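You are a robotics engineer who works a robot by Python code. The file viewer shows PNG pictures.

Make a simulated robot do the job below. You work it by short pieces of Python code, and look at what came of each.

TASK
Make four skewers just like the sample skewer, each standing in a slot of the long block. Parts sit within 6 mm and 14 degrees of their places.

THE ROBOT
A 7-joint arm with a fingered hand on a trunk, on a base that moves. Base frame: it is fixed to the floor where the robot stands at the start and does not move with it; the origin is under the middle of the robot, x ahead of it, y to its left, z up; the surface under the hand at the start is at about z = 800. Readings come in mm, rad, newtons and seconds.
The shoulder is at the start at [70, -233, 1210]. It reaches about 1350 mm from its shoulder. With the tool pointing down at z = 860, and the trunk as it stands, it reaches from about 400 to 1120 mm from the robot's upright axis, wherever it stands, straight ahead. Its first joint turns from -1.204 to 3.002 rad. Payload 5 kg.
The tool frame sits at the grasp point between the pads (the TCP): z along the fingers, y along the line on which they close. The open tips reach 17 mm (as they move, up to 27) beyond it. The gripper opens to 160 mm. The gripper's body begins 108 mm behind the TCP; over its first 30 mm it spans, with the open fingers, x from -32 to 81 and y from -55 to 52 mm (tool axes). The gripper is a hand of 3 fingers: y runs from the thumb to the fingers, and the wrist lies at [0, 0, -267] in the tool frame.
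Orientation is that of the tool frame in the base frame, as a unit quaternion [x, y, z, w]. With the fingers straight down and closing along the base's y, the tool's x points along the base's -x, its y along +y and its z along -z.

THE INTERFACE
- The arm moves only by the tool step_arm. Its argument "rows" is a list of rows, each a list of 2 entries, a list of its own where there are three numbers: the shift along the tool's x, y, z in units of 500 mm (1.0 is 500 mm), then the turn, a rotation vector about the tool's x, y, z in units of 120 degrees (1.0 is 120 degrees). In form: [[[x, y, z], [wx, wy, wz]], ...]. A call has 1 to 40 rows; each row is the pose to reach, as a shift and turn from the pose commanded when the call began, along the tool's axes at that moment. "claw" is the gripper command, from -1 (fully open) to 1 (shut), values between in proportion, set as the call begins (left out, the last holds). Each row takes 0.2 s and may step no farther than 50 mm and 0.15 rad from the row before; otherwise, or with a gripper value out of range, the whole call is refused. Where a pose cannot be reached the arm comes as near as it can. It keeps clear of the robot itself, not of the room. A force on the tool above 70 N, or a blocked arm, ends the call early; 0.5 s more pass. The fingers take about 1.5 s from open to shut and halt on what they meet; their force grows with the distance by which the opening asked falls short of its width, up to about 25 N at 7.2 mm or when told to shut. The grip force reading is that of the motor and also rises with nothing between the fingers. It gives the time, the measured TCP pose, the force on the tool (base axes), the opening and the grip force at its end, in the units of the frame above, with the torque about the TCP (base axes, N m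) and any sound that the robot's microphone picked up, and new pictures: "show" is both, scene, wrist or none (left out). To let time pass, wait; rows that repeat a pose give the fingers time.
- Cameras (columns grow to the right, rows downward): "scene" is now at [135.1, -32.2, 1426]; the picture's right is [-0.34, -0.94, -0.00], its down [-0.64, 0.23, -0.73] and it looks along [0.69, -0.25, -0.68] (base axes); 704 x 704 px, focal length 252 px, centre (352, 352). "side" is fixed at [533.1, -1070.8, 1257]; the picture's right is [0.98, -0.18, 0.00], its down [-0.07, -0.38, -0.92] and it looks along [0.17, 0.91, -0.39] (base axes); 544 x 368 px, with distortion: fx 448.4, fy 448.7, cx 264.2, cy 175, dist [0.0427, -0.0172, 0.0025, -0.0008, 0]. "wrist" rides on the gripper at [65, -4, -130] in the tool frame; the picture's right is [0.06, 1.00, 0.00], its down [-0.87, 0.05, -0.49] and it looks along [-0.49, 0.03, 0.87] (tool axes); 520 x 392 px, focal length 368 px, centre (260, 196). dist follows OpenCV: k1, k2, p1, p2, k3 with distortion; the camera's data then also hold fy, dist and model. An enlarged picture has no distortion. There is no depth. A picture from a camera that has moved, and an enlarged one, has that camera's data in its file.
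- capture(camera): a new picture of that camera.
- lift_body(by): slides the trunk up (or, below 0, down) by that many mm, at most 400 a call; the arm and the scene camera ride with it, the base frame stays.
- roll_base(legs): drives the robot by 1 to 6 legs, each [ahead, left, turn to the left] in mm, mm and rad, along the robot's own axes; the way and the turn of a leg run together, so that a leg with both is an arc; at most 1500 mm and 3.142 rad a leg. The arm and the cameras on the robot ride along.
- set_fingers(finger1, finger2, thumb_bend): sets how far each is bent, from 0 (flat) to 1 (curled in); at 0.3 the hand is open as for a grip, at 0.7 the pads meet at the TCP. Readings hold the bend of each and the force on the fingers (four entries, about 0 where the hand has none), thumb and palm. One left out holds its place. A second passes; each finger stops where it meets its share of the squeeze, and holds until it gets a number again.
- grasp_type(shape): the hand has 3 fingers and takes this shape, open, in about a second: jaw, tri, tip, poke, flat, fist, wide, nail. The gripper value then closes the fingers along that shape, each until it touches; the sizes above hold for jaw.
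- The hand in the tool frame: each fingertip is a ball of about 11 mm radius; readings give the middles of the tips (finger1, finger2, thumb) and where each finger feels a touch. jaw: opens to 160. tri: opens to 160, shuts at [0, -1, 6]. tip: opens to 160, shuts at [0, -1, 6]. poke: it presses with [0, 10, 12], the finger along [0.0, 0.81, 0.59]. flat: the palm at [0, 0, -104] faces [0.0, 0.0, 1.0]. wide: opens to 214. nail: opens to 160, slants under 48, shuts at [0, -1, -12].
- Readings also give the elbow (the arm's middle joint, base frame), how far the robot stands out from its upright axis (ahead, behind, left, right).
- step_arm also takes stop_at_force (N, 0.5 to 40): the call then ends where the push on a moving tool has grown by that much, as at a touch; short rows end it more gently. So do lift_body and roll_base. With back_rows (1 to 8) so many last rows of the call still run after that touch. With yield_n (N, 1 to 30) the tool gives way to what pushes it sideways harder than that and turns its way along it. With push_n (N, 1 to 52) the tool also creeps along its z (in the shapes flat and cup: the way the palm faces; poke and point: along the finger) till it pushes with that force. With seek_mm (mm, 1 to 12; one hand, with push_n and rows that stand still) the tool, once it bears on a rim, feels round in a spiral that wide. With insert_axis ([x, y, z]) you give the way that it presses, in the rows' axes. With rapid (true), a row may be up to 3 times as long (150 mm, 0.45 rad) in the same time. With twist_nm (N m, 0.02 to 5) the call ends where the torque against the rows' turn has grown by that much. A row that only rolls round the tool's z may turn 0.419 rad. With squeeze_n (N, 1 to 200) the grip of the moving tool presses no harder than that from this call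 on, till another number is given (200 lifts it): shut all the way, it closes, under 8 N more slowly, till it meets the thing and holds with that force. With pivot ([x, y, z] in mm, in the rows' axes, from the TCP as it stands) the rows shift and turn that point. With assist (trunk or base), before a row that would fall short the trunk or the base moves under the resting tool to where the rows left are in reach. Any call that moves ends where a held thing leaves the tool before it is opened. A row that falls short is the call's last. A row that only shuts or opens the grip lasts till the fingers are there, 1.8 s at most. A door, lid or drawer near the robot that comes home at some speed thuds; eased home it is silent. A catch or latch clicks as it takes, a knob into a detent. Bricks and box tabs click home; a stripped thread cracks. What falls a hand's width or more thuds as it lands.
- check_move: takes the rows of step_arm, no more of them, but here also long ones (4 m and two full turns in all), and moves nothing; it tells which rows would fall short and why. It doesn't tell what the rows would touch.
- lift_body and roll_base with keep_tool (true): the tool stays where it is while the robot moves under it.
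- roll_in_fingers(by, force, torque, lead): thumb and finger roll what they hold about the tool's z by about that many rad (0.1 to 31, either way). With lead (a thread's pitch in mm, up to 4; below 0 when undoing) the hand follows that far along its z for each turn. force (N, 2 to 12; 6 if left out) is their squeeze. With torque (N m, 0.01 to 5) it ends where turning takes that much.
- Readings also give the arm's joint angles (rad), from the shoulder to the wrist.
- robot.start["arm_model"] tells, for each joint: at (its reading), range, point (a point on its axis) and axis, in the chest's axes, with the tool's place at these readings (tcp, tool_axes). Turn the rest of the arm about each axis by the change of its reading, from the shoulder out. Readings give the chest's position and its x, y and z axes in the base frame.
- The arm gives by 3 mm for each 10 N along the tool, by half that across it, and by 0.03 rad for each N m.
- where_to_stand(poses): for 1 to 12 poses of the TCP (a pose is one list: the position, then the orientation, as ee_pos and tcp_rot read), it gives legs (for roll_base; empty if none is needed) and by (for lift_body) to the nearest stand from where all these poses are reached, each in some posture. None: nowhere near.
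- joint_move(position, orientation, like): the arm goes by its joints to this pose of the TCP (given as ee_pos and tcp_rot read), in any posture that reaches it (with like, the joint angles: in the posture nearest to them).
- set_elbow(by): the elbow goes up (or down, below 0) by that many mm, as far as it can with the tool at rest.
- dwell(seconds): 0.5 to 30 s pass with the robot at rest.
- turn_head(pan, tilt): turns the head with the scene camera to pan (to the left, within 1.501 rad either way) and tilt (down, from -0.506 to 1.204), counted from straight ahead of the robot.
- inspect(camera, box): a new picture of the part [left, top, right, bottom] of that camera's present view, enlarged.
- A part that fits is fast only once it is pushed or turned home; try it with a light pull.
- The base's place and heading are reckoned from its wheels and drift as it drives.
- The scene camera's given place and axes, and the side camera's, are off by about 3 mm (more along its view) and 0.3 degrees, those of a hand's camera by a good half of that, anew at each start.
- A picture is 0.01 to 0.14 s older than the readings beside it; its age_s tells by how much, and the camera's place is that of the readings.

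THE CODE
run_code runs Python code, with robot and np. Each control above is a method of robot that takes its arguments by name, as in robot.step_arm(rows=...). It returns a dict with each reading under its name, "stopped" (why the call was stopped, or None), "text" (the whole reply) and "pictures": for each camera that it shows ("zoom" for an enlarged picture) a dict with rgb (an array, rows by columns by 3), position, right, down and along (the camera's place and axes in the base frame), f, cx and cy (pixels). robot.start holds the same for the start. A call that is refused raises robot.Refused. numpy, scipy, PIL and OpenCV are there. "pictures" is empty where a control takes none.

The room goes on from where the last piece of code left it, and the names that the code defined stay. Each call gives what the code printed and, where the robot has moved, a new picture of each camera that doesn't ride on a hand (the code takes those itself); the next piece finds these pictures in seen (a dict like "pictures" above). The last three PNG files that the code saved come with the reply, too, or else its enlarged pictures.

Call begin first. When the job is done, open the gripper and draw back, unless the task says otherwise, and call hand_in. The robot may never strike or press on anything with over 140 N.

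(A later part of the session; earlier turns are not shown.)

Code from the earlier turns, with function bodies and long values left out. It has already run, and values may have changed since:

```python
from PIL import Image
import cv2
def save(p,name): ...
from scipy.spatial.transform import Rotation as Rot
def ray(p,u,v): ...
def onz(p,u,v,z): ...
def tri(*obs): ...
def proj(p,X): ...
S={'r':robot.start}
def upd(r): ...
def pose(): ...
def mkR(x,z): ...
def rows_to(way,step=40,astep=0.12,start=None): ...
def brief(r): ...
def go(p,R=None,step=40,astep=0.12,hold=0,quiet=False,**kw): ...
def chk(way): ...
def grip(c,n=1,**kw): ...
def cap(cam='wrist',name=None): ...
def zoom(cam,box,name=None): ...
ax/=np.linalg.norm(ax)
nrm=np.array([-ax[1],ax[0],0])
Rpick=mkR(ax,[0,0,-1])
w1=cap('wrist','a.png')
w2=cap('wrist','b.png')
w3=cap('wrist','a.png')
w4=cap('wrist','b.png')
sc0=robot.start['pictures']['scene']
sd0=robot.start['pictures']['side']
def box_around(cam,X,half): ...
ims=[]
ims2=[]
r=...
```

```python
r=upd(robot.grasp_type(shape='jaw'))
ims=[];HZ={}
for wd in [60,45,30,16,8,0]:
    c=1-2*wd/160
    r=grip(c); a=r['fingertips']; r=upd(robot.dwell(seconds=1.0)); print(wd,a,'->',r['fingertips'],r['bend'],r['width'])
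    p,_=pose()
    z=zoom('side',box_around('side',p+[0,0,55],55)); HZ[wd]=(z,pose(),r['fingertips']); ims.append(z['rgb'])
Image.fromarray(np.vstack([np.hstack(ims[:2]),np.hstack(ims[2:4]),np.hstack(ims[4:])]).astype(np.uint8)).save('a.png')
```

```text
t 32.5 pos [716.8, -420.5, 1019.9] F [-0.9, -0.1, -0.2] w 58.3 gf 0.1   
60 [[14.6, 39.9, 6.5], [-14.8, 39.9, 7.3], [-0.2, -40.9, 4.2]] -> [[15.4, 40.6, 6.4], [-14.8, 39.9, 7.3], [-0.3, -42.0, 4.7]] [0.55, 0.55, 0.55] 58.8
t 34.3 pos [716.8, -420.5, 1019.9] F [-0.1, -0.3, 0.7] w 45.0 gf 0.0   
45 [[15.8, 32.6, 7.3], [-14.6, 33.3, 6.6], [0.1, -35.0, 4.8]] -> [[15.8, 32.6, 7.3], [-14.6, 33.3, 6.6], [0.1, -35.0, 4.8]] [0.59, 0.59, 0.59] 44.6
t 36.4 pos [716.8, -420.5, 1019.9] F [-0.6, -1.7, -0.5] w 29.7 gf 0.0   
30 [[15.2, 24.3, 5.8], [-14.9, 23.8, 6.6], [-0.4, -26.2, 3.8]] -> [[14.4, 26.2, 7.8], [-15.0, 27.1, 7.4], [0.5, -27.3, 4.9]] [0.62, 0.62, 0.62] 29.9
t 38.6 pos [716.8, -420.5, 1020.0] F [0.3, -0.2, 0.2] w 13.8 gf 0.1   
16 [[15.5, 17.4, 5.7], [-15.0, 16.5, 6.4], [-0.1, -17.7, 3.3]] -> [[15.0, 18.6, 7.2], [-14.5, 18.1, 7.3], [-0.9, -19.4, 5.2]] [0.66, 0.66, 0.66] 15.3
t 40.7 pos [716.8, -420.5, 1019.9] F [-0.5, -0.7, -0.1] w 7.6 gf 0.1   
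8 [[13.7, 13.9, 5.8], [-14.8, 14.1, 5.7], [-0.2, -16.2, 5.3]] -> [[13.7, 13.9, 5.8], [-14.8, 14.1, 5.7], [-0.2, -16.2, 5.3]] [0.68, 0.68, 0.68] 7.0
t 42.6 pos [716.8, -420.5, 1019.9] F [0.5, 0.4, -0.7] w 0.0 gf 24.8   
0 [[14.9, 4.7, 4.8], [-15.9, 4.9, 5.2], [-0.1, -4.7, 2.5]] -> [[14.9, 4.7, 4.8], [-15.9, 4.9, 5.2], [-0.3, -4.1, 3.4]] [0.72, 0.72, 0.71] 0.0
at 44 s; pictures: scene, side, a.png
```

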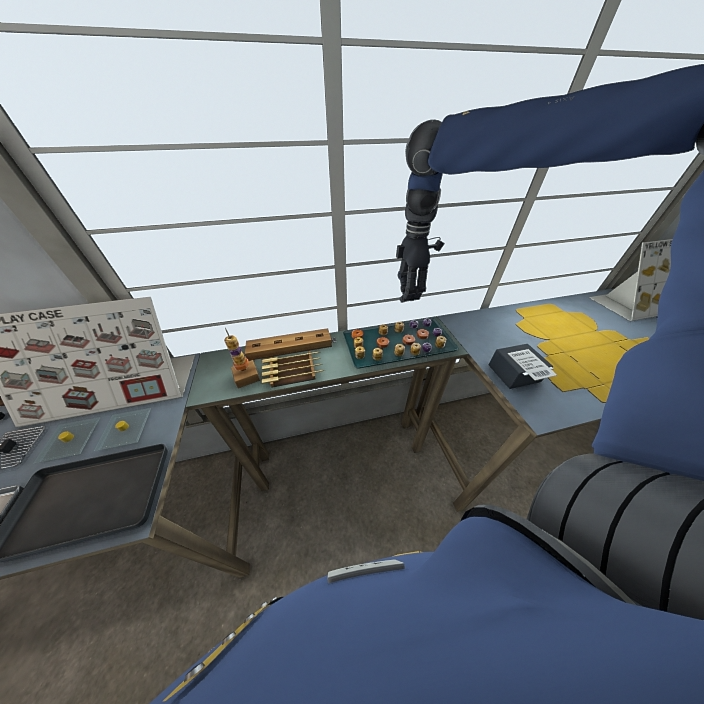

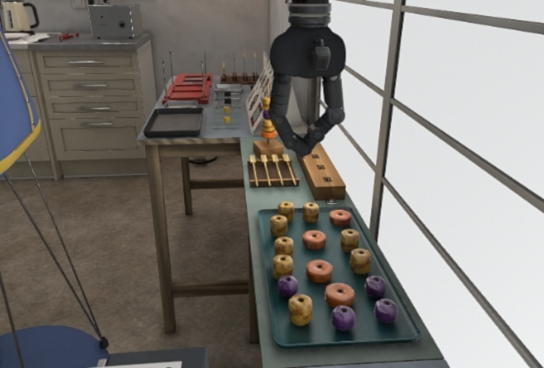

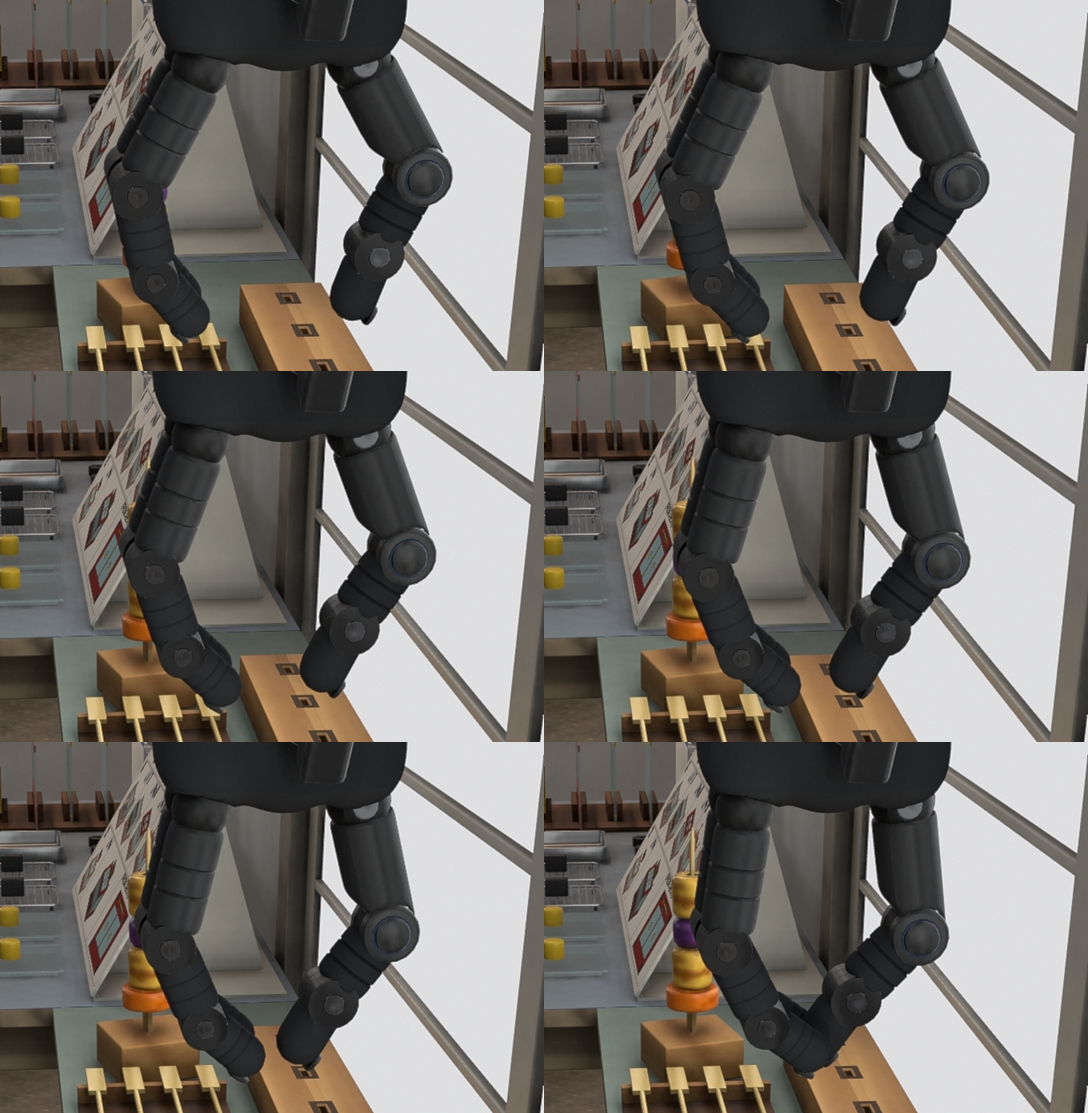

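```python
def on_tool_plane(p,ps,u,v,xv):
    P,R=ps; o,d=ray(p,u,v); o=R.inv().apply(o-P); d=R.inv().apply(d); return o+d*(xv-o[0])/d[0]
pts={60:[(200,68),(138,198),(157,284),(190,318),(366,70),(427,182),(379,258),(352,300)],
     45:[(746-544,68),(689-544,200),(713-544,284),(750-544,318),(908-544,70),(965-544,182),(912-544,259),(881-544,300)],
     30:[(200,440-371),(155,575-371),(183,657-371),(221,690-371),(366,440-371),(413,557-371),(354,632-371),(321,672-371)],
     16:[(746-544,440-371),(708-544,577-371),(741-544,659-371),(781-544,690-371),(908-544,440-371),(946-544,559-371),(886-544,633-371),(851-544,672-371)],
     8:[(200,812-742),(170,950-742),(205,1029-742),(246,1059-742),(366,812-742),(396,934-742),(333,1005-742),(298,1042-742)]}
for wd,l in pts.items():
    z,ps,ft=HZ[wd]
    print(wd,[np.round(on_tool_plane(z,ps,*uv,xv)[1:],0).tolist() for uv,xv in zip(l,[15,27,26,15,0,14,12,0])],ft)
r=grip(-0.3)
r=go([720,-560,960],Rpick); t1=cap('wrist','a.png')
r=go([760,-430,960],Rpick); t2=cap('wrist','b.png')
r=go([690,-330,960],Rpick); t3=cap('wrist','c.png')
```

```text
60 [[37.0, -112.0], [65.0, -58.0], [56.0, -18.0], [39.0, 3.0], [-40.0, -107.0], [-68.0, -59.0], [-49.0, -23.0], [-41.0, 2.0]] [[15.4, 40.6, 6.4], [-14.8, 39.9, 7.3], [-0.3, -42.0, 4.7]]
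45 [[36.0, -112.0], [62.0, -57.0], [50.0, -17.0], [32.0, 3.0], [-40.0, -107.0], [-66.0, -59.0], [-44.0, -22.0], [-33.0, 2.0]] [[15.8, 32.6, 7.3], [-14.6, 33.3, 6.6], [0.1, -35.0, 4.8]]
30 [[37.0, -112.0], [57.0, -55.0], [44.0, -16.0], [25.0, 4.0], [-40.0, -108.0], [-62.0, -57.0], [-37.0, -22.0], [-26.0, 2.0]] [[14.4, 26.2, 7.8], [-15.0, 27.1, 7.4], [0.5, -27.3, 4.9]]
16 [[36.0, -112.0], [53.0, -54.0], [38.0, -15.0], [17.0, 4.0], [-39.0, -108.0], [-57.0, -56.0], [-32.0, -21.0], [-19.0, 2.0]] [[15.0, 18.6, 7.2], [-14.5, 18.1, 7.3], [-0.9, -19.4, 5.2]]
8 [[37.0, -111.0], [51.0, -53.0], [34.0, -16.0], [13.0, 3.0], [-40.0, -107.0], [-54.0, -55.0], [-28.0, -21.0], [-14.0, 1.0]] [[13.7, 13.9, 5.8], [-14.8, 14.1, 5.7], [-0.2, -16.2, 5.3]]
t 45.1 pos [716.8, -420.5, 1020.0] F [-0.9, 0.1, -0.4] w 103.1 gf 0.0   
t 46.4 pos [720.6, -562.0, 960.3] F [0.2, -0.5, 0.4] w 103.1 gf 0.2   
t 47.8 pos [758.9, -430.8, 958.7] F [0.0, 0.2, 0.2] w 103.1 gf 0.1   
t 49.0 pos [691.7, -328.6, 960.2] F [-0.1, -1.0, -0.5] w 103.1 gf 0.1
at 49 s; pictures: scene, side, a.png, b.png, c.png
```

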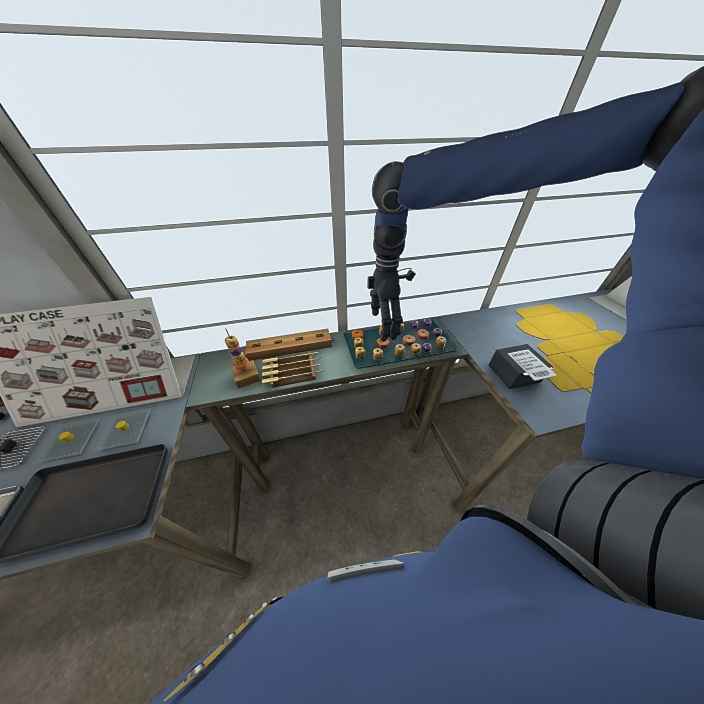

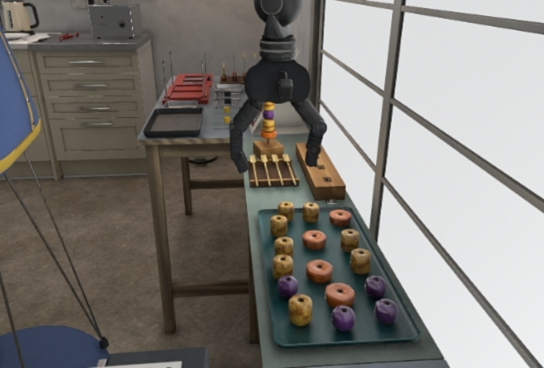

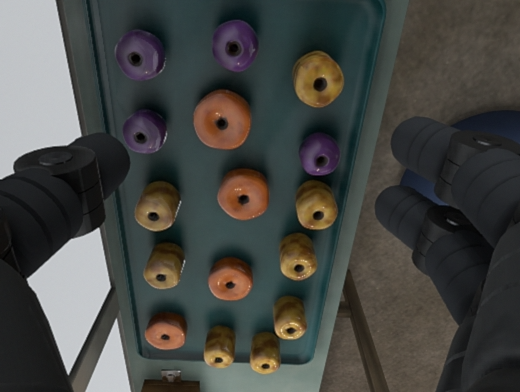

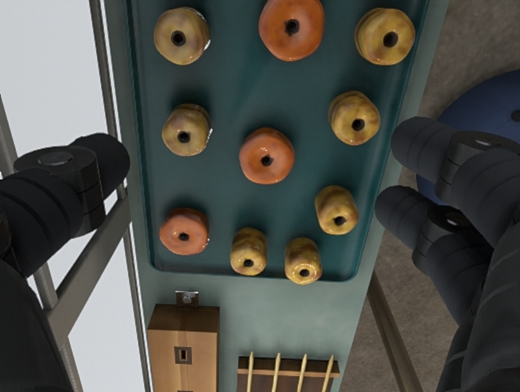

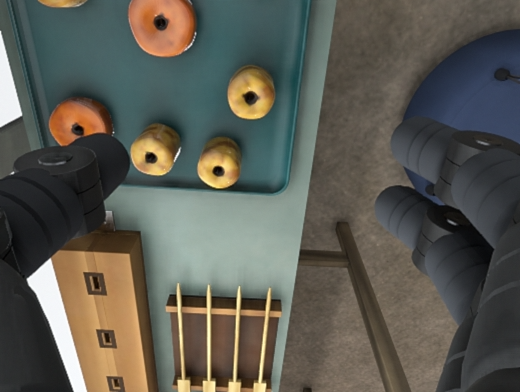

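```python
def dark(p,u,v,rad=9):
    im=p['rgb'].astype(float).max(2); H,W=im.shape
    for it in range(3):
        yy,xx=np.mgrid[0:H,0:W]; m=(xx-u)**2+(yy-v)**2<rad**2
        vals=im[m]; lo=np.percentile(vals,8); hi=np.percentile(vals,85); th=lo+0.45*(hi-lo)
        k=m&(im<th); u,v=xx[k].mean(),yy[k].mean()
    return u+0.5,v+0.5
obs={'P1':[(t1,135,60)],'P2':[(t1,233,48)],'Y1':[(t1,320,84)],'O1':[(t1,221,123)],'P3':[(t1,140,137)],'P4':[(t1,320,160)],
'Y2':[(t1,153,216),(t2,178,38)],'O2':[(t1,243,199),(t2,291,27)],'Y3':[(t1,317,215),(t2,391,39)],
'Y4':[(t1,161,277),(t2,184,137)],'O3':[(t1,229,284),(t2,266,160),(t3,161,22)],'Y5':[(t1,299,267),(t2,358,125)],
'Y6':[(t1,290,329),(t2,339,220),(t3,250,98)],'O4':[(t1,163,336),(t2,183,236),(t3,77,129)],'Y7':[(t1,218,359),(t2,248,263),(t3,150,157)],'Y8':[(t1,265,366),(t2,303,272),(t3,218,170)]}
parts={}
for k,l in obs.items():
    l=[(p,*dark(p,u,v)) for p,u,v in l]
    if len(l)>1:
        X,e=tri(*l); parts[k]=X; print(k,X,e)
    else: print(k,l[0][1:])
print('tips',[tri((w3,*a),(t3,*b)) for a,b in [((277.5,106),(178,283)),((323.5,108),(209,284)),((368,111),(238.5,286)),((413,114),(270,288))]])
print('slot4',tri((w3,159,92),(t3,95,284),(t2,183,355)),tri((w3,167,199),(t3,106.5,338.5)))
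```

```text
P1 (np.float64(135.60526315789474), np.float64(59.46842105263158))
P2 (np.float64(232.98), np.float64(49.07))
Y1 (np.float64(319.9580152671756), np.float64(84.53053435114504))
O1 (np.float64(221.80693069306932), np.float64(124.03465346534654))
P3 (np.float64(140.82051282051282), np.float64(138.37179487179486))
P4 (np.float64(320.94827586206895), np.float64(161.43103448275863))
Y2 [ 810.01 -469.41  835.8 ] [0.5, 0.5]
O2 [ 736.73 -472.73  819.06] [0.3, 0.3]
Y3 [ 675.44 -464.93  835.89] [0.2, 0.2]
Y4 [ 815.29 -402.99  835.04] [0.5, 0.5]
O3 [ 756.33 -375.97  819.54] [1.3, 0.1, 1.3]
Y5 [ 690.1  -409.09  835.46] [0.2, 0.2]
Y6 [ 697.9  -328.09  835.72] [1.1, 0.3, 1.2]
O4 [ 832.47 -302.09  817.88] [1.3, 0.3, 1.5]
Y7 [ 774.56 -285.55  835.8 ] [1.3, 0.2, 1.4]
Y8 [ 724.65 -272.21  834.14] [1.7, 0.6, 1.7]
tips [(array([ 778.75, -144.13,  817.44]), [0.1, 0.1]), (array([ 748.36, -141.83,  817.4 ]), [0.2, 0.2]), (array([ 719.19, -139.34,  818.65]), [0.4, 0.4]), (array([ 688.57, -135.97,  818.43]), [0.0, 0.0])]
slot4 (array([ 850.57, -159.59,  832.63]), [0.5, 0.7, 1.1]) (array([858.63, -83.77, 831.69]), [0.1, 0.1])
at 49 s; pictures: none, as the robot has not moved
```

```python
def Rp(th):  # pick, wrist leaning toward the robot by th deg
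    t=np.radians(th); return mkR(ax,np.sin(t)*nrm+np.array([0,0,-np.cos(t)]))
def Rl(th):  # level, yawed toward +y by th deg
    t=np.radians(th); return mkR([0,0,1],np.cos(t)*nrm-np.sin(t)*ax)
print(S['r']['joint angles'])
chk([([700,-60,900],Rp(20)),([700,-40,825],Rp(20)),([700,-60,960],Rp(20)),([760,-100,980],Rl(20)),([864,-11,980],Rl(20)),([864,-11,890],Rl(20))])
chk([([700,-60,900],Rp(20)),([700,-60,960],Rp(20)),([760,-100,980],Rl(35)),([871,63,980],Rl(40)),([871,63,890],Rl(40))])
chk([([700,-60,900],Rp(10)),([700,-60,960],Rp(10)),([760,-150,980],Rl(10)),([850,-160,980],Rl(10)),([850,-160,890],Rl(10))])
```

```text
[2.199, 0.841, -2.199, 2.004, -1.283, 0.302, -0.401]
would fall short: row 11, 12, 13, 14, 15, 16 (row 11: joint 3, 5 at its end (1 is at the shoulder); short by 4.0 mm and 0.14 rad; another posture of the arm reaches the last pose; with assist the robot looks for a place from which the rows are in reach)
fingertips at the last pose, as now bent (base frame): [[885.0, -70.0, 905.0], [885.0, -70.0, 875.0], [852.0, 53.0, 890.0]]
would fall short: row 10, 11, 12, 13, 14, 15 (row 10: joint 3, 5 at its end (1 is at the shoulder); short by 8.0 mm and 0.279 rad; another posture of the arm reaches the last pose; with assist the robot looks for a place from which the rows are in reach)
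fingertips at the last pose, as now bent (base frame): [[911.0, 15.0, 904.0], [911.0, 15.0, 874.0], [838.0, 119.0, 890.0]]
would fall short: row 9, 10, 11, 12, 13 (row 9: joint 3, 5 at its end (1 is at the shoulder); short by 3.0 mm and 0.052 rad; another posture of the arm reaches the last pose; with assist the robot looks for a place from which the rows are in reach)
fingertips at the last pose, as now bent (base frame): [[861.0, -222.0, 905.0], [860.0, -222.0, 875.0], [849.0, -95.0, 890.0]]
at 49 s; pictures: scene, side
```

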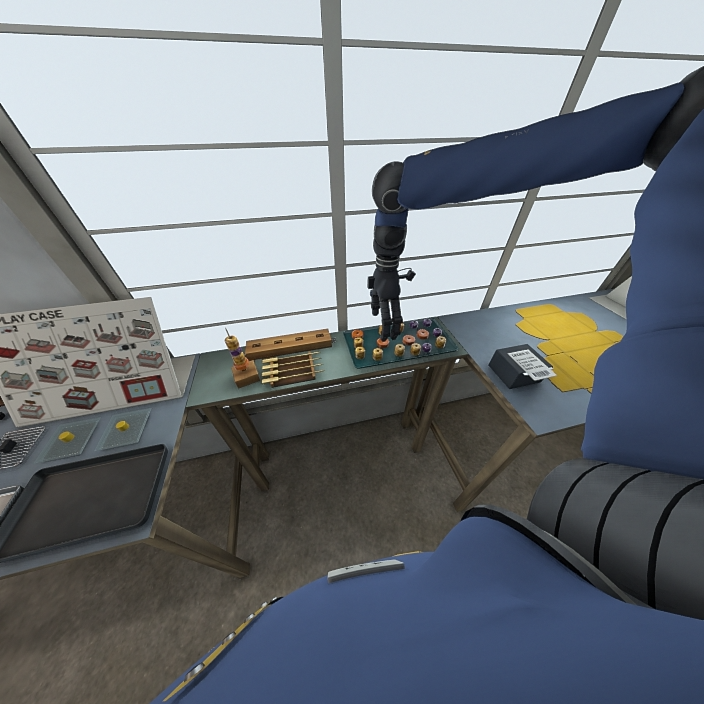

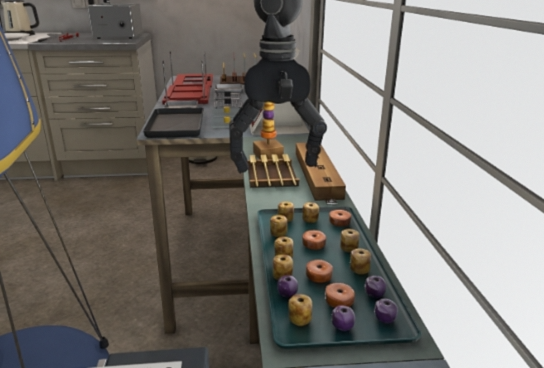

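```python
AM=robot.start['arm_model']; q0=np.array(AM['at']); QL=np.array(AM['range']); PT=np.array(AM['point'],float); AXS=np.array(AM['axis'],float); AXS/=np.linalg.norm(AXS,axis=1)[:,None]
T0p=np.array(AM['tcp'],float); T0R=Rot.from_matrix(np.array(AM['tool_axes'],float).T)
def fk(q,chest=None):
    R=np.eye(3);t=np.zeros(3);P=[];A=[]
    for i in range(7):
        P.append(R@PT[i]+t);A.append(R@AXS[i])
        Ri=Rot.from_rotvec(AXS[i]*(q[i]-q0[i])).as_matrix()
        t=t+R@(PT[i]-Ri@PT[i]);R=R@Ri
    c=np.array(S['r']['chest position'] if chest is None else chest,float)
    return R@T0p+t+c,R@T0R.as_matrix(),np.array(P)+c,np.array(A)
def ik(p,R,q,chest=None,it=150,center=0.15):
    q=np.array(q,float); Rm=R.as_matrix(); mid=QL.mean(1); hr=(QL[:,1]-QL[:,0])/2
    for k in range(it):
        x,Rx,P,A=fk(q,chest)
        e=np.r_[(np.array(p)-x)/300,Rot.from_matrix(Rm@Rx.T).as_rotvec()]
        J=np.vstack([np.cross(A,x-P).T/300,A.T])
        Jp=J.T@np.linalg.inv(J@J.T+1e-4*np.eye(6))
        g=-((q-mid)/hr)**5
        dq=Jp@e+(np.eye(7)-Jp@J)@g*(center if k<it-10 else 0)
        n=np.abs(dq).max()
        if n>0.3:dq*=0.3/n
        q=np.clip(q+dq,QL[:,0],QL[:,1])
    return q,np.linalg.norm(e),P[3]
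print(fk(S['r']['joint angles'])[0],pose()[0])
rng=np.random.default_rng(0)
def sols(p,R,chest=None,n=14):
    out=[]
    for i in range(n):
        q,e,el=ik(p,R,rng.uniform(QL[:,0],QL[:,1])*0.8+0.2*QL.mean(1),chest,center=0.4)
        if e<2e-3 and not any(np.abs(q-o[0]).max()<0.3 for o in out): out.append((q,el))
    for q,el in out: print('   ',q,'elbow',el.round(),'margin %.2f'%min((q-QL[:,0]).min(),(QL[:,1]-q).min()))
    return out
for cz in [1209,1050]:
    print('chest',cz)
    for nm,p,R in [('pick',[700,-40,825],Rp(20)),('pick',[785,-40,825],Rp(10)),('slot1',[871,63,900],Rl(35)),('slot4',[850,-160,900],Rl(10))]:
        print(nm); sols(p,R,[5,-3.6,cz])
```

```text
[ 687.38 -325.76  969.26] [ 691.7 -328.6  960.2]
chest 1209
pick
    [ 1.85  0.39 -2.03  2.09 -1.2  -0.28  0.18] elbow [ 585. -413. 1346.] margin 0.27
pick
    [ 1.81  0.38 -1.99  1.79 -1.18 -0.02 -0.09] elbow [ 590. -412. 1326.] margin 0.28
slot1
    [ 0.25  0.19 -0.46  1.95 -0.11 -0.5   1.91] elbow [ 243. -326.  683.] margin 0.56
slot4
    [ 0.14  0.36 -0.45  2.1   0.39 -0.6   1.75] elbow [ 178. -417.  690.] margin 0.42
    [ 1.82  0.3  -2.56  2.05 -1.27 -1.75 -0.95] elbow [ 602. -381. 1317.] margin 0.01
chest 1050
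pick
    [ 2.13  0.4  -2.01  2.12 -1.2  -0.    0.2 ] elbow [ 525. -420. 1323.] margin 0.27
pick
    [ 2.07  0.38 -2.02  1.81 -1.2   0.22 -0.07] elbow [ 545. -407. 1297.] margin 0.27
slot1
    [ 0.41  0.13 -0.38  2.08 -0.29 -0.78  2.05] elbow [ 328. -295.  556.] margin 0.43
slot4
    [ 0.31  0.32 -0.39  2.24  0.33 -0.92  1.73] elbow [ 271. -400.  553.] margin 0.27
at 49 s; pictures: none, as the robot has not moved
```

```python
def sweep(p,R,q,chest=None):
    # walk the self-motion both ways, list the elbow places
    q,e,el=ik(p,R,q,chest,center=0.2); res=[]
    if e>2e-3: print('no sol',e); return
    for sg in (1,-1):
        qq=q.copy(); prev=None
        for k in range(300):
            x,Rx,P,A=fk(qq,chest); J=np.vstack([np.cross(A,x-P).T/300,A.T]); n=np.linalg.svd(J)[2][-1]
            n=n*(sg*np.sign(n[2]) if prev is None else np.sign(n@prev)); prev=n
            qn,e,el=ik(p,R,qq+0.04*n,chest,it=3,center=0)
            if e>2e-3 or min((qn-QL[:,0]).min(),(QL[:,1]-qn).min())<0.01: break
            qq=qn
        res.append((qq,fk(qq,chest)[2][3]))
    for qq,el in res: print('    end',qq,el.round())
Ra,Rb=Rp(20),Rl(20); rv=(Ra.inv()*Rb).as_rotvec()
q=np.array([1.85,0.39,-2.03,2.09,-1.2,-0.28,0.18])
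for f in [0,0.2,0.4,0.5,0.6,0.8,1.0]:
    R=Ra*Rot.from_rotvec(rv*f); p=[760,-120,1000]
    q,e,el=ik(p,R,q,center=0.2); print(f,q,el.round(),round(e,4)); sweep(p,R,q)
```

```text
0 [ 2.11  0.54 -2.01  2.03 -1.22  0.   -0.03] [ 504. -495. 1457.] 0.0
    end [ 1.92  0.59 -1.75  2.01 -1.44 -0.07 -0.07] [ 527. -518. 1375.]
    end [ 2.46  0.27 -2.55  2.06 -0.67  0.14  0.1 ] [ 436. -363. 1619.]
0.2 [ 2.17  0.43 -2.11  2.15 -1.26 -0.27 -0.12] [ 512. -436. 1494.] 0.0
    end [ 2.02  0.49 -1.92  2.14 -1.45 -0.32 -0.14] [ 535. -467. 1426.]
    end [ 2.47  0.14 -2.56  2.17 -0.76 -0.16 -0.02] [ 439. -292. 1633.]
0.4 [ 2.21  0.28 -2.25  2.26 -1.31 -0.57 -0.15] [ 523. -361. 1520.] 0.0
    end [ 2.1   0.35 -2.12  2.25 -1.45 -0.6  -0.17] [ 542. -398. 1470.]
    end [ 2.41  0.05 -2.54  2.27 -0.95 -0.51 -0.1 ] [ 465. -241. 1612.]
0.5 [ 2.22  0.19 -2.35  2.31 -1.34 -0.74 -0.14] [ 528. -312. 1528.] 0.0
    end [ 2.15  0.25 -2.26  2.3  -1.44 -0.75 -0.15] [ 543. -342. 1497.]
    end [ 2.36  0.01 -2.54  2.31 -1.08 -0.7  -0.1 ] [ 486. -219. 1590.]
0.6 [ 2.22  0.06 -2.47  2.34 -1.39 -0.9  -0.07] [ 533. -245. 1530.] 0.0
    end [ 2.19  0.1  -2.43  2.34 -1.44 -0.91 -0.07] [ 541. -264. 1517.]
    end [ 2.27 -0.01 -2.54  2.34 -1.28 -0.89 -0.06] [ 516. -205. 1553.]
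0.8 [ 2.22 -0.4  -2.57  2.42 -1.47 -1.12  0.52] [ 493.    5. 1494.] 0.7632
no sol 0.7632183608026089
1.0 [ 2.16 -0.4  -2.57  2.41 -1.47 -1.08  1.16] [ 507.    5. 1472.] 1.5588
no sol 1.5587546666401593
at 49 s; pictures: none, as the robot has not moved
```

```python
for cz in [1300,1400,1500]:
    print('chest',cz)
    for nm,p,R in [('pick',[700,-40,825],Rp(20)),('pick',[785,-40,825],Rp(10)),('pick hi',[750,-80,950],Rp(10)),('slot1',[871,63,900],Rl(35)),('slot4',[850,-160,900],Rl(10))]:
        print(nm); sols(p,R,[5,-3.6,cz],n=10)
```

```text
chest 1300
pick
    [ 1.67  0.39 -2.02  2.02 -1.2  -0.43  0.12] elbow [ 600. -416. 1343.] margin 0.27
    [ 0.22 -0.05 -0.32  2.06 -0.27 -1.99 -2.48] elbow [ 231. -196.  764.] margin 0.02
pick
    [ 1.65  0.39 -1.96  1.73 -1.18 -0.15 -0.15] elbow [ 602. -412. 1333.] margin 0.29
pick hi
    [ 1.88  0.47 -2.    1.92 -1.19 -0.   -0.06] elbow [ 565. -456. 1449.] margin 0.27
slot1
    [ 0.19  0.2  -0.49  1.84 -0.06 -0.33  1.86] elbow [ 210. -329.  765.] margin 0.60
slot4
    [ 0.05  0.31 -0.42  1.98  0.36 -0.41  1.75] elbow [ 134. -393.  766.] margin 0.53
chest 1400
pick
    [ 0.14 -0.04 -0.27  1.96 -0.53 -1.81 -2.27] elbow [ 185. -202.  852.] margin 0.20
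    [ 1.45  0.41 -1.95  1.91 -1.19 -0.59 -0.01] elbow [ 593. -426. 1328.] margin 0.27
pick
    [ 0.54  0.18 -0.8   1.64  1.07 -2.    2.94] elbow [ 378. -311.  938.] margin 0.00
    [ 1.46  0.39 -1.89  1.63 -1.17 -0.29 -0.25] elbow [ 599. -412. 1334.] margin 0.30
pick hi
    [ 1.7   0.47 -1.98  1.86 -1.19 -0.15 -0.11] elbow [ 583. -457. 1458.] margin 0.28
slot1
    [ 0.15  0.19 -0.51  1.68 -0.03 -0.15  1.82] elbow [ 188. -323.  859.] margin 0.59
slot4
    [ 0.01  0.28 -0.42  1.82  0.35 -0.22  1.77] elbow [ 110. -378.  859.] margin 0.69
chest 1500
pick
    [ 0.3   0.2  -0.86  1.76  1.26 -1.65  2.84] elbow [ 260. -319.  979.] margin 0.16
    [ 0.14  0.07 -0.34  1.8  -0.79 -1.62 -1.92] elbow [ 186. -260.  952.] margin 0.39
    [ 1.19  0.44 -1.8   1.77 -1.16 -0.75 -0.23] elbow [ 553. -441. 1302.] margin 0.31
pick
    [ 0.42  0.06 -0.67  1.48  1.18 -1.78  2.71] elbow [ 328. -247. 1002.] margin 0.23
    [ 1.25  0.38 -1.78  1.49 -1.15 -0.42 -0.41] elbow [ 576. -407. 1330.] margin 0.32
pick hi
    [ 1.51  0.47 -1.92  1.77 -1.17 -0.29 -0.2 ] elbow [ 584. -457. 1460.] margin 0.29
    [ 0.26 -0.16 -0.08  1.83 -0.44 -1.98 -2.55] elbow [ 253. -140.  978.] margin 0.03
slot1
    [ 0.14  0.17 -0.52  1.49 -0.01  0.04  1.79] elbow [ 181. -309.  955.] margin 0.57
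slot4
    [-0.01  0.23 -0.4   1.63  0.33 -0.03  1.79] elbow [  99. -349.  952.] margin 0.63
at 49 s; pictures: none, as the robot has not moved
```

```python
def trace(way,q,chest,n=8,verbose=True):
    worst=9;pa,Ra=way[0]; q,e,el=ik(pa,Ra,q,chest,center=0.3)
    for p,R in way[1:]:
        rv=(Ra.inv()*R).as_rotvec()
        for i in range(1,n+1):
            q,e,el=ik(np.array(pa)+(np.array(p)-pa)*i/n,Ra*Rot.from_rotvec(rv*i/n),q,chest,it=25,center=0.3)
            m=min((q-QL[:,0]).min(),(QL[:,1]-q).min()) if e<3e-3 else -e
            worst=min(worst,m)
        if verbose: print('  ',p,q,el.round(),'%.2f'%m)
        pa,Ra=np.array(p,float),R
    return worst,q
ql=[0.14,0.17,-0.52,1.49,-0.01,0.04,1.79]
for ch in ([5,-3.6,1480],[5,-3.6,1540],[5,150,1540],[100,150,1540],[100,0,1540]):
    print(ch)
    print(trace([([864,-11,900],Rl(20)),([780,-60,960],Rl(20)),([730,-60,900],Rp(20)),([700,-40,825],Rp(20)),([785,-40,825],Rp(15))],ql,ch)[0])
```

```text
[5, -3.6, 1480]
   [780, -60, 960] [-0.05  0.31 -0.54  1.88  0.31 -0.17  1.77] [  75. -385.  940.] 0.64
   [730, -60, 900] [ 0.43 -0.4   0.23  1.91  1.47 -0.69  1.04] [ 323.  -23. 1025.] -1.32
   [700, -40, 825] [ 0.17 -0.4  -0.06  1.75  1.47 -1.02  1.59] [196. -13. 979.] -0.38
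   [785, -40, 825] [ 0.4  -0.4   0.09  1.49  1.47 -1.01  1.55] [ 308.  -18. 1020.] -0.46
-1.316955447031438
[5, -3.6, 1540]
   [780, -60, 960] [-0.07  0.27 -0.53  1.76  0.29 -0.05  1.77] [  67. -369.  995.] 0.68
   [730, -60, 900] [ 0.25 -0.4   0.03  1.72  1.47 -1.    1.49] [ 238.  -16. 1050.] -0.47
   [700, -40, 825] [ 0.11 -0.26 -0.32  1.66  1.44 -1.23  2.07] [ 169.  -80. 1009.] 0.03
   [785, -40, 825] [ 0.32 -0.08 -0.5   1.45  1.24 -1.51  2.49] [ 278. -175. 1022.] 0.22
-0.4681248832610565
[5, 150, 1540]
   [780, -60, 960] [-0.18  0.27 -0.15  1.78 -0.06  0.02  1.81] [  13. -224. 1000.] 0.67
   [730, -60, 900] [ 0.19  0.21 -0.44  1.84  1.12 -1.68  2.58] [ 207. -185. 1006.] 0.33
   [700, -40, 825] [ 0.07 -0.02 -0.25  1.77  1.16 -1.44  2.31] [147. -59. 985.] 0.31
   [785, -40, 825] [ 0.26 -0.02 -0.24  1.54  1.14 -1.53  2.33] [ 250.  -63. 1009.] 0.32
0.24868955071717203
[100, 150, 1540]
   [780, -60, 960] [-0.34  0.34 -0.19  1.91  0.04  0.05  1.82] [  24. -260. 1027.] 0.60
   [730, -60, 900] [ 0.42 -0.4   0.57  2.13  1.47 -0.82  0.73] [ 410.  120. 1076.] -1.26
   [700, -40, 825] [-0.04 -0.26 -0.05  1.93  1.47 -1.28  1.72] [182.  67. 998.] 0.00
   [785, -40, 825] [ 0.25 -0.4   0.27  1.71  1.47 -1.11  1.37] [ 328.  129. 1045.] -0.23
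-1.2627467636583312
[100, 0, 1540]
   [780, -60, 960] [-0.19  0.36 -0.62  1.89  0.42 -0.03  1.76] [  98. -411. 1013.] 0.62
   [730, -60, 900] [ 0.11 -0.4   0.02  1.95  1.47 -0.92  1.3 ] [ 261.  -12. 1032.] -0.72
   [700, -40, 825] [-0.07 -0.36 -0.26  1.85  1.46 -1.11  1.9 ] [ 167.  -22. 1018.] 0.01
   [785, -40, 825] [ 0.16 -0.4  -0.06  1.63  1.47 -1.08  1.71] [ 286.   -9. 1038.] -0.20
-0.7215991460880108
at 49 s; pictures: none, as the robot has not moved
```

```python
qh=[1.85,0.39,-2.03,2.09,-1.2,-0.28,0.18]; qlo=[0.2,0.25,-0.46,1.95,0.1,-0.5,1.85]
def jpath(qa,qb,ch):
    for f in np.linspace(0,1,9):
        q=qa+(qb-qa)*f; x,R,P,A=fk(q,ch)
        print('  %.2f'%f,'tcp',x.round(),'sk tip',(x+R@[110,0,5]).round(),'butt',(x+R@[-90,0,5]).round(),'wrist',P[5].round(),'elbow',P[3].round())
for ch in ([5,-3.6,1209],[5,-3.6,1350]):
    qa,e,_=ik([650,-200,1000],Rp(20),qh,ch,center=0.3); qb,e2,_=ik([760,-200,1000],Rl(20),qlo,ch,center=0.3)
    print(ch,qa,qb,e,e2); jpath(qa,qb,ch)
```

```text
[5, -3.6, 1209] [ 2.19  0.74 -2.02  2.32 -1.27 -0.03  0.04] [ 0.03  0.32 -0.02  2.36 -0.3  -0.71  2.1 ] 7.294410873490983e-16 1.978013177227989e-15
  0.00 tcp [ 650. -200. 1000.] sk tip [ 641. -310.  995.] butt [ 660. -111.  995.] wrist [ 559. -191. 1251.] elbow [ 433. -588. 1452.]
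  0.12 tcp [629. -47. 967.] sk tip [ 610. -148.  926.] butt [646.  38. 991.] wrist [ 548. -117. 1211.] elbow [ 500. -562. 1362.]
  0.25 tcp [589.  87. 973.] sk tip [550.  12. 904.] butt [ 624.  154. 1023.] wrist [ 529.  -61. 1187.] elbow [ 541. -537. 1252.]
  0.38 tcp [ 559.  184. 1020.] sk tip [490. 148. 943.] butt [ 618.  220. 1078.] wrist [ 513.  -27. 1176.] elbow [ 551. -513. 1131.]
  0.50 tcp [ 563.  226. 1089.] sk tip [ 468.  234. 1034.] butt [ 643.  228. 1130.] wrist [ 509.  -22. 1172.] elbow [ 527. -490. 1007.]
  0.62 tcp [ 608.  204. 1147.] sk tip [ 507.  246. 1142.] butt [ 695.  178. 1150.] wrist [ 517.  -46. 1159.] elbow [ 468. -469.  891.]
  0.75 tcp [ 681.  119. 1160.] sk tip [ 601.  173. 1213.] butt [ 751.   82. 1117.] wrist [ 529.  -98. 1128.] elbow [ 378. -448.  792.]
  0.88 tcp [ 746.  -22. 1109.] sk tip [ 709.   17. 1205.] butt [ 783.  -48. 1031.] wrist [ 530. -175. 1073.] elbow [ 260. -429.  719.]
  1.00 tcp [ 760. -200. 1000.] sk tip [ 765. -199. 1110.] butt [ 765. -199.  910.] wrist [ 502. -267. 1000.] elbow [ 124. -409.  679.]
[5, -3.6, 1350] [ 1.9   0.74 -2.03  2.3  -1.25 -0.31  0.03] [-0.13  0.33 -0.12  2.2  -0.09 -0.42  1.92] 1.095551021747281e-15 1.713780235578259e-15
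  0.00 tcp [ 650. -200. 1000.] sk tip [ 641. -310.  995.] butt [ 660. -111.  995.] wrist [ 559. -191. 1251.] elbow [ 487. -587. 1482.]
  0.12 tcp [616. -42. 972.] sk tip [ 589. -140.  929.] butt [641.  41. 999.] wrist [ 547. -117. 1218.] elbow [ 525. -563. 1382.]
  0.25 tcp [577.  95. 987.] sk tip [522.  27. 921.] butt [ 624.  155. 1035.] wrist [ 532.  -58. 1201.] elbow [ 535. -538. 1273.]
  0.38 tcp [ 558.  192. 1039.] sk tip [473. 165. 975.] butt [ 629.  221. 1086.] wrist [ 523.  -22. 1196.] elbow [ 517. -515. 1160.]
  0.50 tcp [ 575.  234. 1105.] sk tip [ 471.  249. 1072.] butt [ 662.  231. 1129.] wrist [ 526.  -13. 1191.] elbow [ 469. -493. 1052.]
  0.62 tcp [ 630.  214. 1154.] sk tip [ 531.  257. 1171.] butt [ 715.  187. 1140.] wrist [ 538.  -36. 1175.] elbow [ 392. -472.  957.]
  0.75 tcp [ 704.  128. 1158.] sk tip [ 632.  179. 1225.] butt [ 767.   95. 1103.] wrist [ 550.  -89. 1137.] elbow [ 290. -452.  883.]
  0.88 tcp [ 760.  -14. 1103.] sk tip [ 730.   19. 1203.] butt [ 792.  -37. 1021.] wrist [ 544. -168. 1076.] elbow [ 170. -433.  835.]
  1.00 tcp [ 760. -200. 1000.] sk tip [ 765. -199. 1110.] butt [ 765. -199.  910.] wrist [ 502. -267. 1000.] elbow [  37. -414.  819.]
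at 49 s; pictures: none, as the robot has not moved
```

```python
def ikpos(p,q,chest=None,it=60,center=0.1):
    q=np.array(q,float); mid=QL.mean(1); hr=(QL[:,1]-QL[:,0])/2
    for k in range(it):
        x,Rx,P,A=fk(q,chest); J=np.cross(A,x-P).T/300; e=(np.array(p)-x)/300
        Jp=J.T@np.linalg.inv(J@J.T+1e-5*np.eye(3))
        g=-((q-mid)/hr)**9
        dq=Jp@e+(np.eye(7)-Jp@J)@g*(center if k<it-5 else 0)
        n=np.abs(dq).max()
        if n>0.2:dq*=0.2/n
        q=np.clip(q+dq,QL[:,0]+.1,QL[:,1]-.1)
    return q
def plan(qa,qb,n=5):
    qa=np.array(qa);qb=np.array(qb)
    pa=fk(qa)[0];pb=fk(qb)[0]
    Q=[qa+(qb-qa)*i/n for i in range(n+1)]
    for it in range(12):
        for i in range(1,n):
            Q[i]=ikpos(pa+(pb-pa)*i/n,(Q[i-1]+Q[i+1])/2,it=15)
    return Q
def showplan(Q):
    for a,b in zip(Q[:-1],Q[1:]):
        for f in (0.5,1):
            q=a+(b-a)*f; x,R,P,A=fk(q)
            print(q,'tcp',x.round(),'tip',(x+R@[110,0,5]).round(),'butt',(x+R@[-90,0,5]).round(),'wr',P[5].round(),'el',P[3].round())
PH=np.array([720,-150,1020.]);PL=np.array([760,-150,1020.])
qa,e,_=ik(PH,Rp(20),qh,center=0.3); qb,e2,_=ik(PL,Rl(20),qlo,center=0.3)
Q=plan(qa,qb); print(qa); showplan(Q)
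```

```text
[ 2.17  0.62 -2.01  2.14 -1.24  0.02 -0.  ]
[ 1.97  0.8  -1.8   2.15 -1.15 -0.    0.2 ] tcp [ 718. -127. 1009.] tip [ 684. -222.  966.] butt [ 748.  -46. 1035.] wr [ 631. -191. 1253.] el [ 454. -613. 1370.]
[ 1.78  0.99 -1.59  2.17 -1.06 -0.03  0.4 ] tcp [ 728. -150. 1020.] tip [ 668. -214.  953.] butt [ 780.  -94. 1067.] wr [ 627. -265. 1239.] el [ 400. -684. 1284.]
[ 1.55  1.06 -1.39  2.2  -0.96 -0.08  0.6 ] tcp [ 730. -137. 1017.] tip [ 655. -168.  942.] butt [ 795. -107. 1071.] wr [ 618. -285. 1209.] el [ 377. -706. 1215.]
[ 1.32  1.13 -1.18  2.22 -0.87 -0.13  0.8 ] tcp [ 736. -150. 1020.] tip [ 652. -145.  949.] butt [ 809. -148. 1072.] wr [ 605. -314. 1184.] el [ 338. -726. 1160.]
[ 1.07  1.13 -0.98  2.25 -0.76 -0.21  1.  ] tcp [ 740. -140. 1019.] tip [ 653. -102.  962.] butt [ 815. -164. 1062.] wr [ 590. -315. 1153.] el [ 316. -729. 1105.]
[ 0.83  1.13 -0.78  2.28 -0.64 -0.29  1.2 ] tcp [ 744. -150. 1020.] tip [663. -84. 985.] butt [ 816. -198. 1045.] wr [ 573. -325. 1126.] el [ 283. -732. 1057.]
[ 0.6   1.03 -0.61  2.31 -0.51 -0.41  1.4 ] tcp [ 748. -129. 1025.] tip [ 679.  -44. 1026.] butt [ 812. -193. 1022.] wr [ 556. -301. 1092.] el [ 268. -706.  978.]
[ 0.36  0.94 -0.43  2.34 -0.37 -0.54  1.6 ] tcp [ 752. -150. 1020.] tip [ 705.  -60. 1062.] butt [ 798. -219.  984.] wr [ 533. -297. 1059.] el [ 225. -678.  902.]
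[ 0.23  0.65 -0.32  2.36 -0.23 -0.67  1.8 ] tcp [ 760. -126. 1039.] tip [ 736.  -67. 1129.] butt [ 787. -170.  965.] wr [ 520. -244. 1040.] el [ 209. -565.  779.]
[ 0.1   0.36 -0.22  2.38 -0.08 -0.81  2.01] tcp [ 760. -150. 1020.] tip [ 765. -149. 1130.] butt [ 765. -149.  930.] wr [ 502. -217. 1020.] el [ 159. -426.  691.]
at 49 s; pictures: none, as the robot has not moved
```

```python
for uv in [(465,355),(537,435),(605,422),(158,537),(186,407),(0,575),(510,385),(555,375)]:
    print(uv,onz(sc0,*uv,800).round())
# touch the bare table top to learn its height
r=grip(0.9)
r=go([745,-200,900],Rp(0))
r=go([745,-200,835],Rp(0))
r=go([745,-200,800],Rp(0),step=3,stop_at_force=2.5)
print(r['text'])
r=go([745,-200,880],Rp(0))
```

```text
(465, 355) [ 614. -633.  800.]
(537, 435) [ 291. -615.  800.]
(605, 422) [ 256. -827.  800.]
(158, 537) [379. 301. 800.]
(186, 407) [707. 284. 800.]
(0, 575) [413. 568. 800.]
(510, 385) [ 451. -679.  800.]
(555, 375) [ 434. -851.  800.]
t 51.2 pos [691.9, -327.0, 959.6] F [0.5, -0.1, -0.1] w 7.4 gf 0.1   
t 52.6 pos [743.3, -201.3, 903.0] F [0.6, 1.0, -0.5] w 7.3 gf 0.1   
t 53.9 pos [744.7, -201.1, 833.4] F [-0.1, -0.2, 0.3] w 7.3 gf 0.0   
t 55.8 pos [747.6, -199.6, 819.1] F [-0.3, -0.8, 0.9] w 7.3 gf 0.0 STOP: stopped in row 7: the force on the tool changed by as much as was asked; the commanded pose now lies on the row's line, as far along as the tool got 
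time_s: 55.8
ee_pos: [747.6, -199.6, 819.1]
tcp_rot: [-0.674, 0.739, 0.0, 0.0]
ft_force: [-0.3, -0.8, 0.9]
wrist_torque: [-0.02, -0.02, -0.02]
width: 7.3
finger_force: 0.0
shape: jaw
bend: [0.68, 0.68, 0.68]
finger forces: [0.0, 0.0, 0.0, 0.0, 0.8, 0.0]
fingertips: [[15.2, 13.8, 6.2], [-15.2, 14.3, 6.0], [-0.3, -16.3, 4.9]]
touch: [-, -, [1.1, -18.1, 19.2]]
joint angles: [1.937, 0.593, -2.176, 1.864, -1.112, 0.175, -0.26]
elbow: [526.8, -523.6, 1360.5]
joints allow a turn about the tool's z of: [3.316, -2.793]
trunk travel left (down, up): [-599.0, 341.0]
robot x, y, heading: [-1.9, -3.5, 0.002]
stands out: [820.0, 280.0, 280.0, 623.0]
chest position: [5.8, -3.8, 1208.8]
chest axes: [[1.0, 0.0001, -0.0047], [0.0, 1.0, 0.0037], [0.0047, -0.0037, 1.0]]
head pan, tilt: [-0.344, 0.747]
stopped in row 7: the force on the tool changed by as much as was asked; the commanded pose now lies on the row's line, as far along as the tool got
t 57.2 pos [740.9, -201.0, 879.6] F [0.2, -0.3, 0.2] w 7.2 gf 0.1
at 57 s; pictures: scene, side
```

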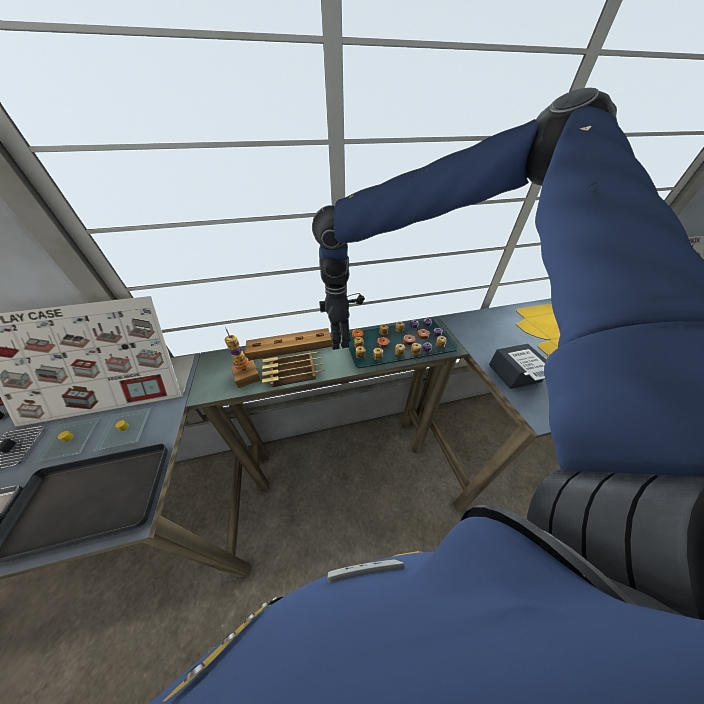

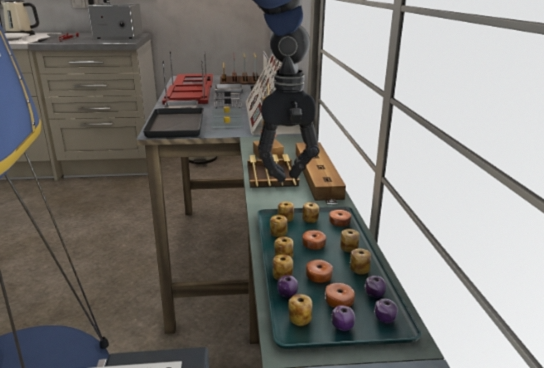

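```python
r=upd(robot.lift_body(by=170)); brief(r); print(r['chest position'],r['joint angles'])
CMD=[*pose()]
def sync():
    CMD[0],CMD[1]=pose()
def mv(way,step=40,astep=0.12,hold=0,quiet=False,**kw):
    way=[(np.array(p,float),R) for p,R in way]
    rows=rows_to(way,step,astep,start=tuple(CMD)); rows+=[rows[-1]]*hold
    assert len(rows)<=40,len(rows)
    p0,R0=CMD
    r=upd(robot.step_arm(rows=rows,**kw))
    if r.get('stopped'):
        P=np.array([p0]+[p0+R0.apply(np.array(x[0])*500) for x in rows]); m=pose()[0]; best=None
        for i in range(len(rows)):
            d=P[i+1]-P[i]; t=np.clip((m-P[i])@d/max(d@d,1e-9),0,1); X=P[i]+t*d; e=np.linalg.norm(X-m)
            if best is None or e<best[0]: best=(e,X,i)
        CMD[0]=best[1]; CMD[1]=R0*Rot.from_rotvec(np.array(rows[best[2]][1])*np.radians(120))
    else:
        CMD[0]=way[-1][0]
        for p,R in way:
            if R is not None: CMD[1]=R
    if not quiet or r.get('stopped'): brief(r)
    return r
def go(p,R=None,**kw): return mv([(p,R)],**kw)
def rel(d,**kw): return go(CMD[0]+np.array(d,float),None,**kw)
def fine(p,R,tol=0.5,atol=0.006,n=4,gain=0.8):
    for i in range(n):
        pm,Rm=pose(); e=np.array(p)-pm; er=(R*Rm.inv()).as_rotvec()
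        if np.linalg.norm(e)<tol and np.linalg.norm(er)<atol: break
        go(CMD[0]+gain*e,Rot.from_rotvec(gain*er)*CMD[1],quiet=True,hold=1)
    pm,Rm=pose(); print('fine',i,'err',np.array(p)-pm,np.degrees((R*Rm.inv()).as_rotvec()))
r=grip(0.0)
go([700,-90,900],Rp(30)); fine([700,-90,900],Rp(30)); k1=cap('wrist','a.png')
go([700,-10,880],Rp(30)); fine([700,-10,880],Rp(30)); k2=cap('wrist','b.png')
go([740,-90,880],Rp(0)); fine([740,-90,880],Rp(0)); k3=cap('wrist','c.png')
```

```text
t 59.8 pos [741.4, -201.0, 1049.0] F [-0.3, 0.1, -0.2] w 7.2 gf 0.1   
[7.4, -6.1, 1376.4] [2.019, 0.609, -2.149, 1.894, -1.166, 0.246, -0.241]
t 61.0 pos [741.3, -200.6, 1049.5] F [-0.9, -0.5, 0.3] w 79.3 gf 0.1   
t 62.5 pos [699.0, -87.8, 901.0] F [-0.5, 0.3, -0.7] w 79.7 gf 0.1   
fine 3 err [-0.3  0.  -1.2] [ 0.04  0.12 -0.16]
t 65.7 pos [700.2, -10.5, 879.6] F [0.3, -0.5, 0.6] w 79.7 gf 0.1   
fine 2 err [ 0.   0.2 -0.2] [ 0.04  0.12 -0.16]
t 68.0 pos [743.7, -89.7, 878.6] F [-0.1, -0.2, -0.5] w 79.7 gf 0.1   
fine 3 err [ 1.  -0.4 -0.8] [ 0.32 -0.18  0.46]
at 70 s; pictures: scene, side, a.png, b.png, c.png
```

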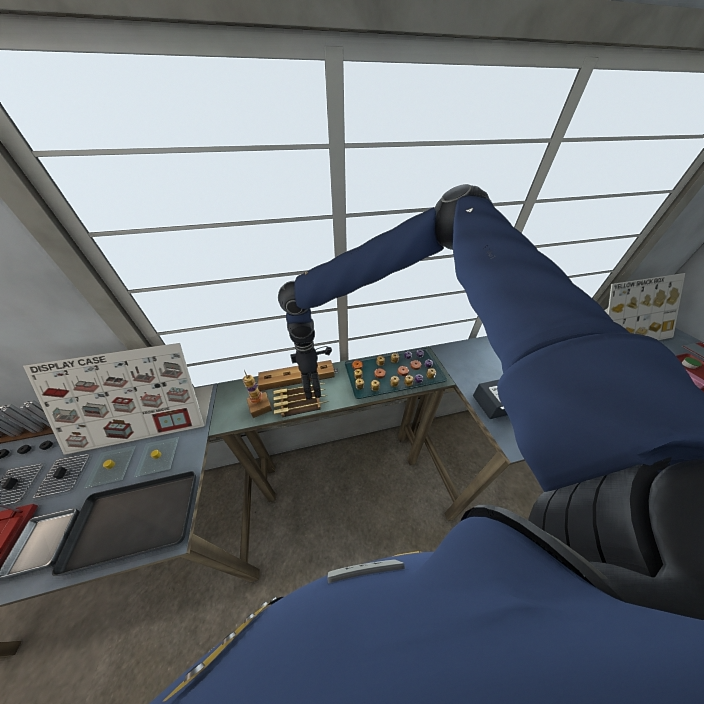

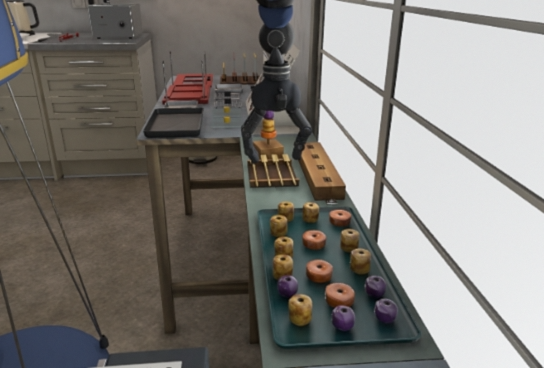

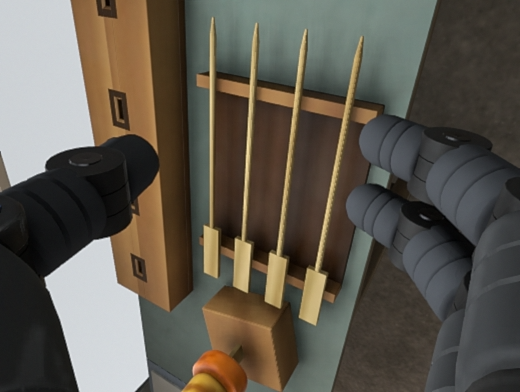

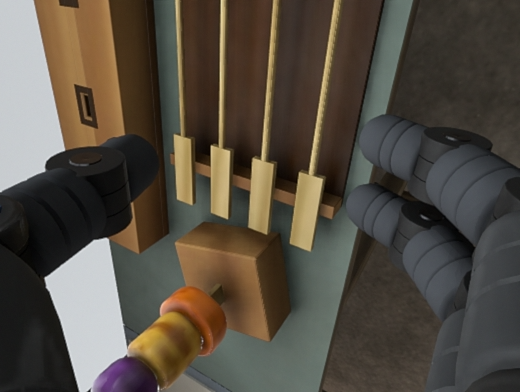

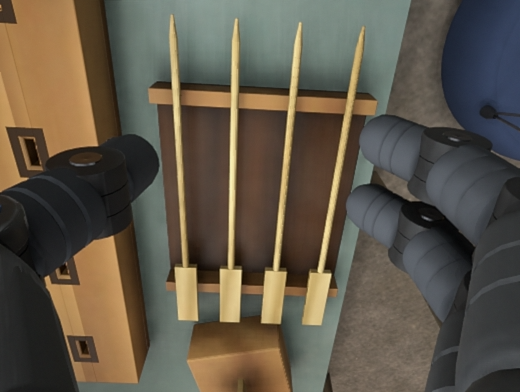

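```python
def crop(p,box,s=5):
    l,t,r_,b=box
    im=cv2.resize(np.ascontiguousarray(p['rgb'][t:b,l:r_]).astype(np.uint8),None,fx=s,fy=s,interpolation=cv2.INTER_CUBIC)
    q=dict(p); q['rgb']=im; q['f']=p['f']*s; q['cx']=(p['cx']-l)*s; q['cy']=(p['cy']-t)*s
    return q
c1=crop(k1,[190,215,350,335]);c2=crop(k2,[165,125,345,260]);c3=crop(k3,[160,250,345,335])
save(c1,'a.png');save(c2,'b.png');save(c3,'c.png')
for a,b,c in [((212.5,16),(172,14),(277.5,106)),((256.5,22),(237,17),(323.5,108)),((306,28),(300,21),(368,111)),((362,36),(363.5,26),(413,114))]:
    print(tri((k1,*a),(k3,*b),(w3,*c)))
```

```text
(array([ 778.04, -145.75,  820.54]), [0.0, 1.1, 1.0])
(array([ 748.11, -143.01,  820.19]), [0.6, 1.2, 0.7])
(array([ 718.61, -139.97,  819.31]), [0.5, 1.1, 0.8])
(array([ 688.54, -136.63,  818.91]), [0.6, 1.0, 0.5])
at 70 s; pictures: a.png, b.png, c.png
```

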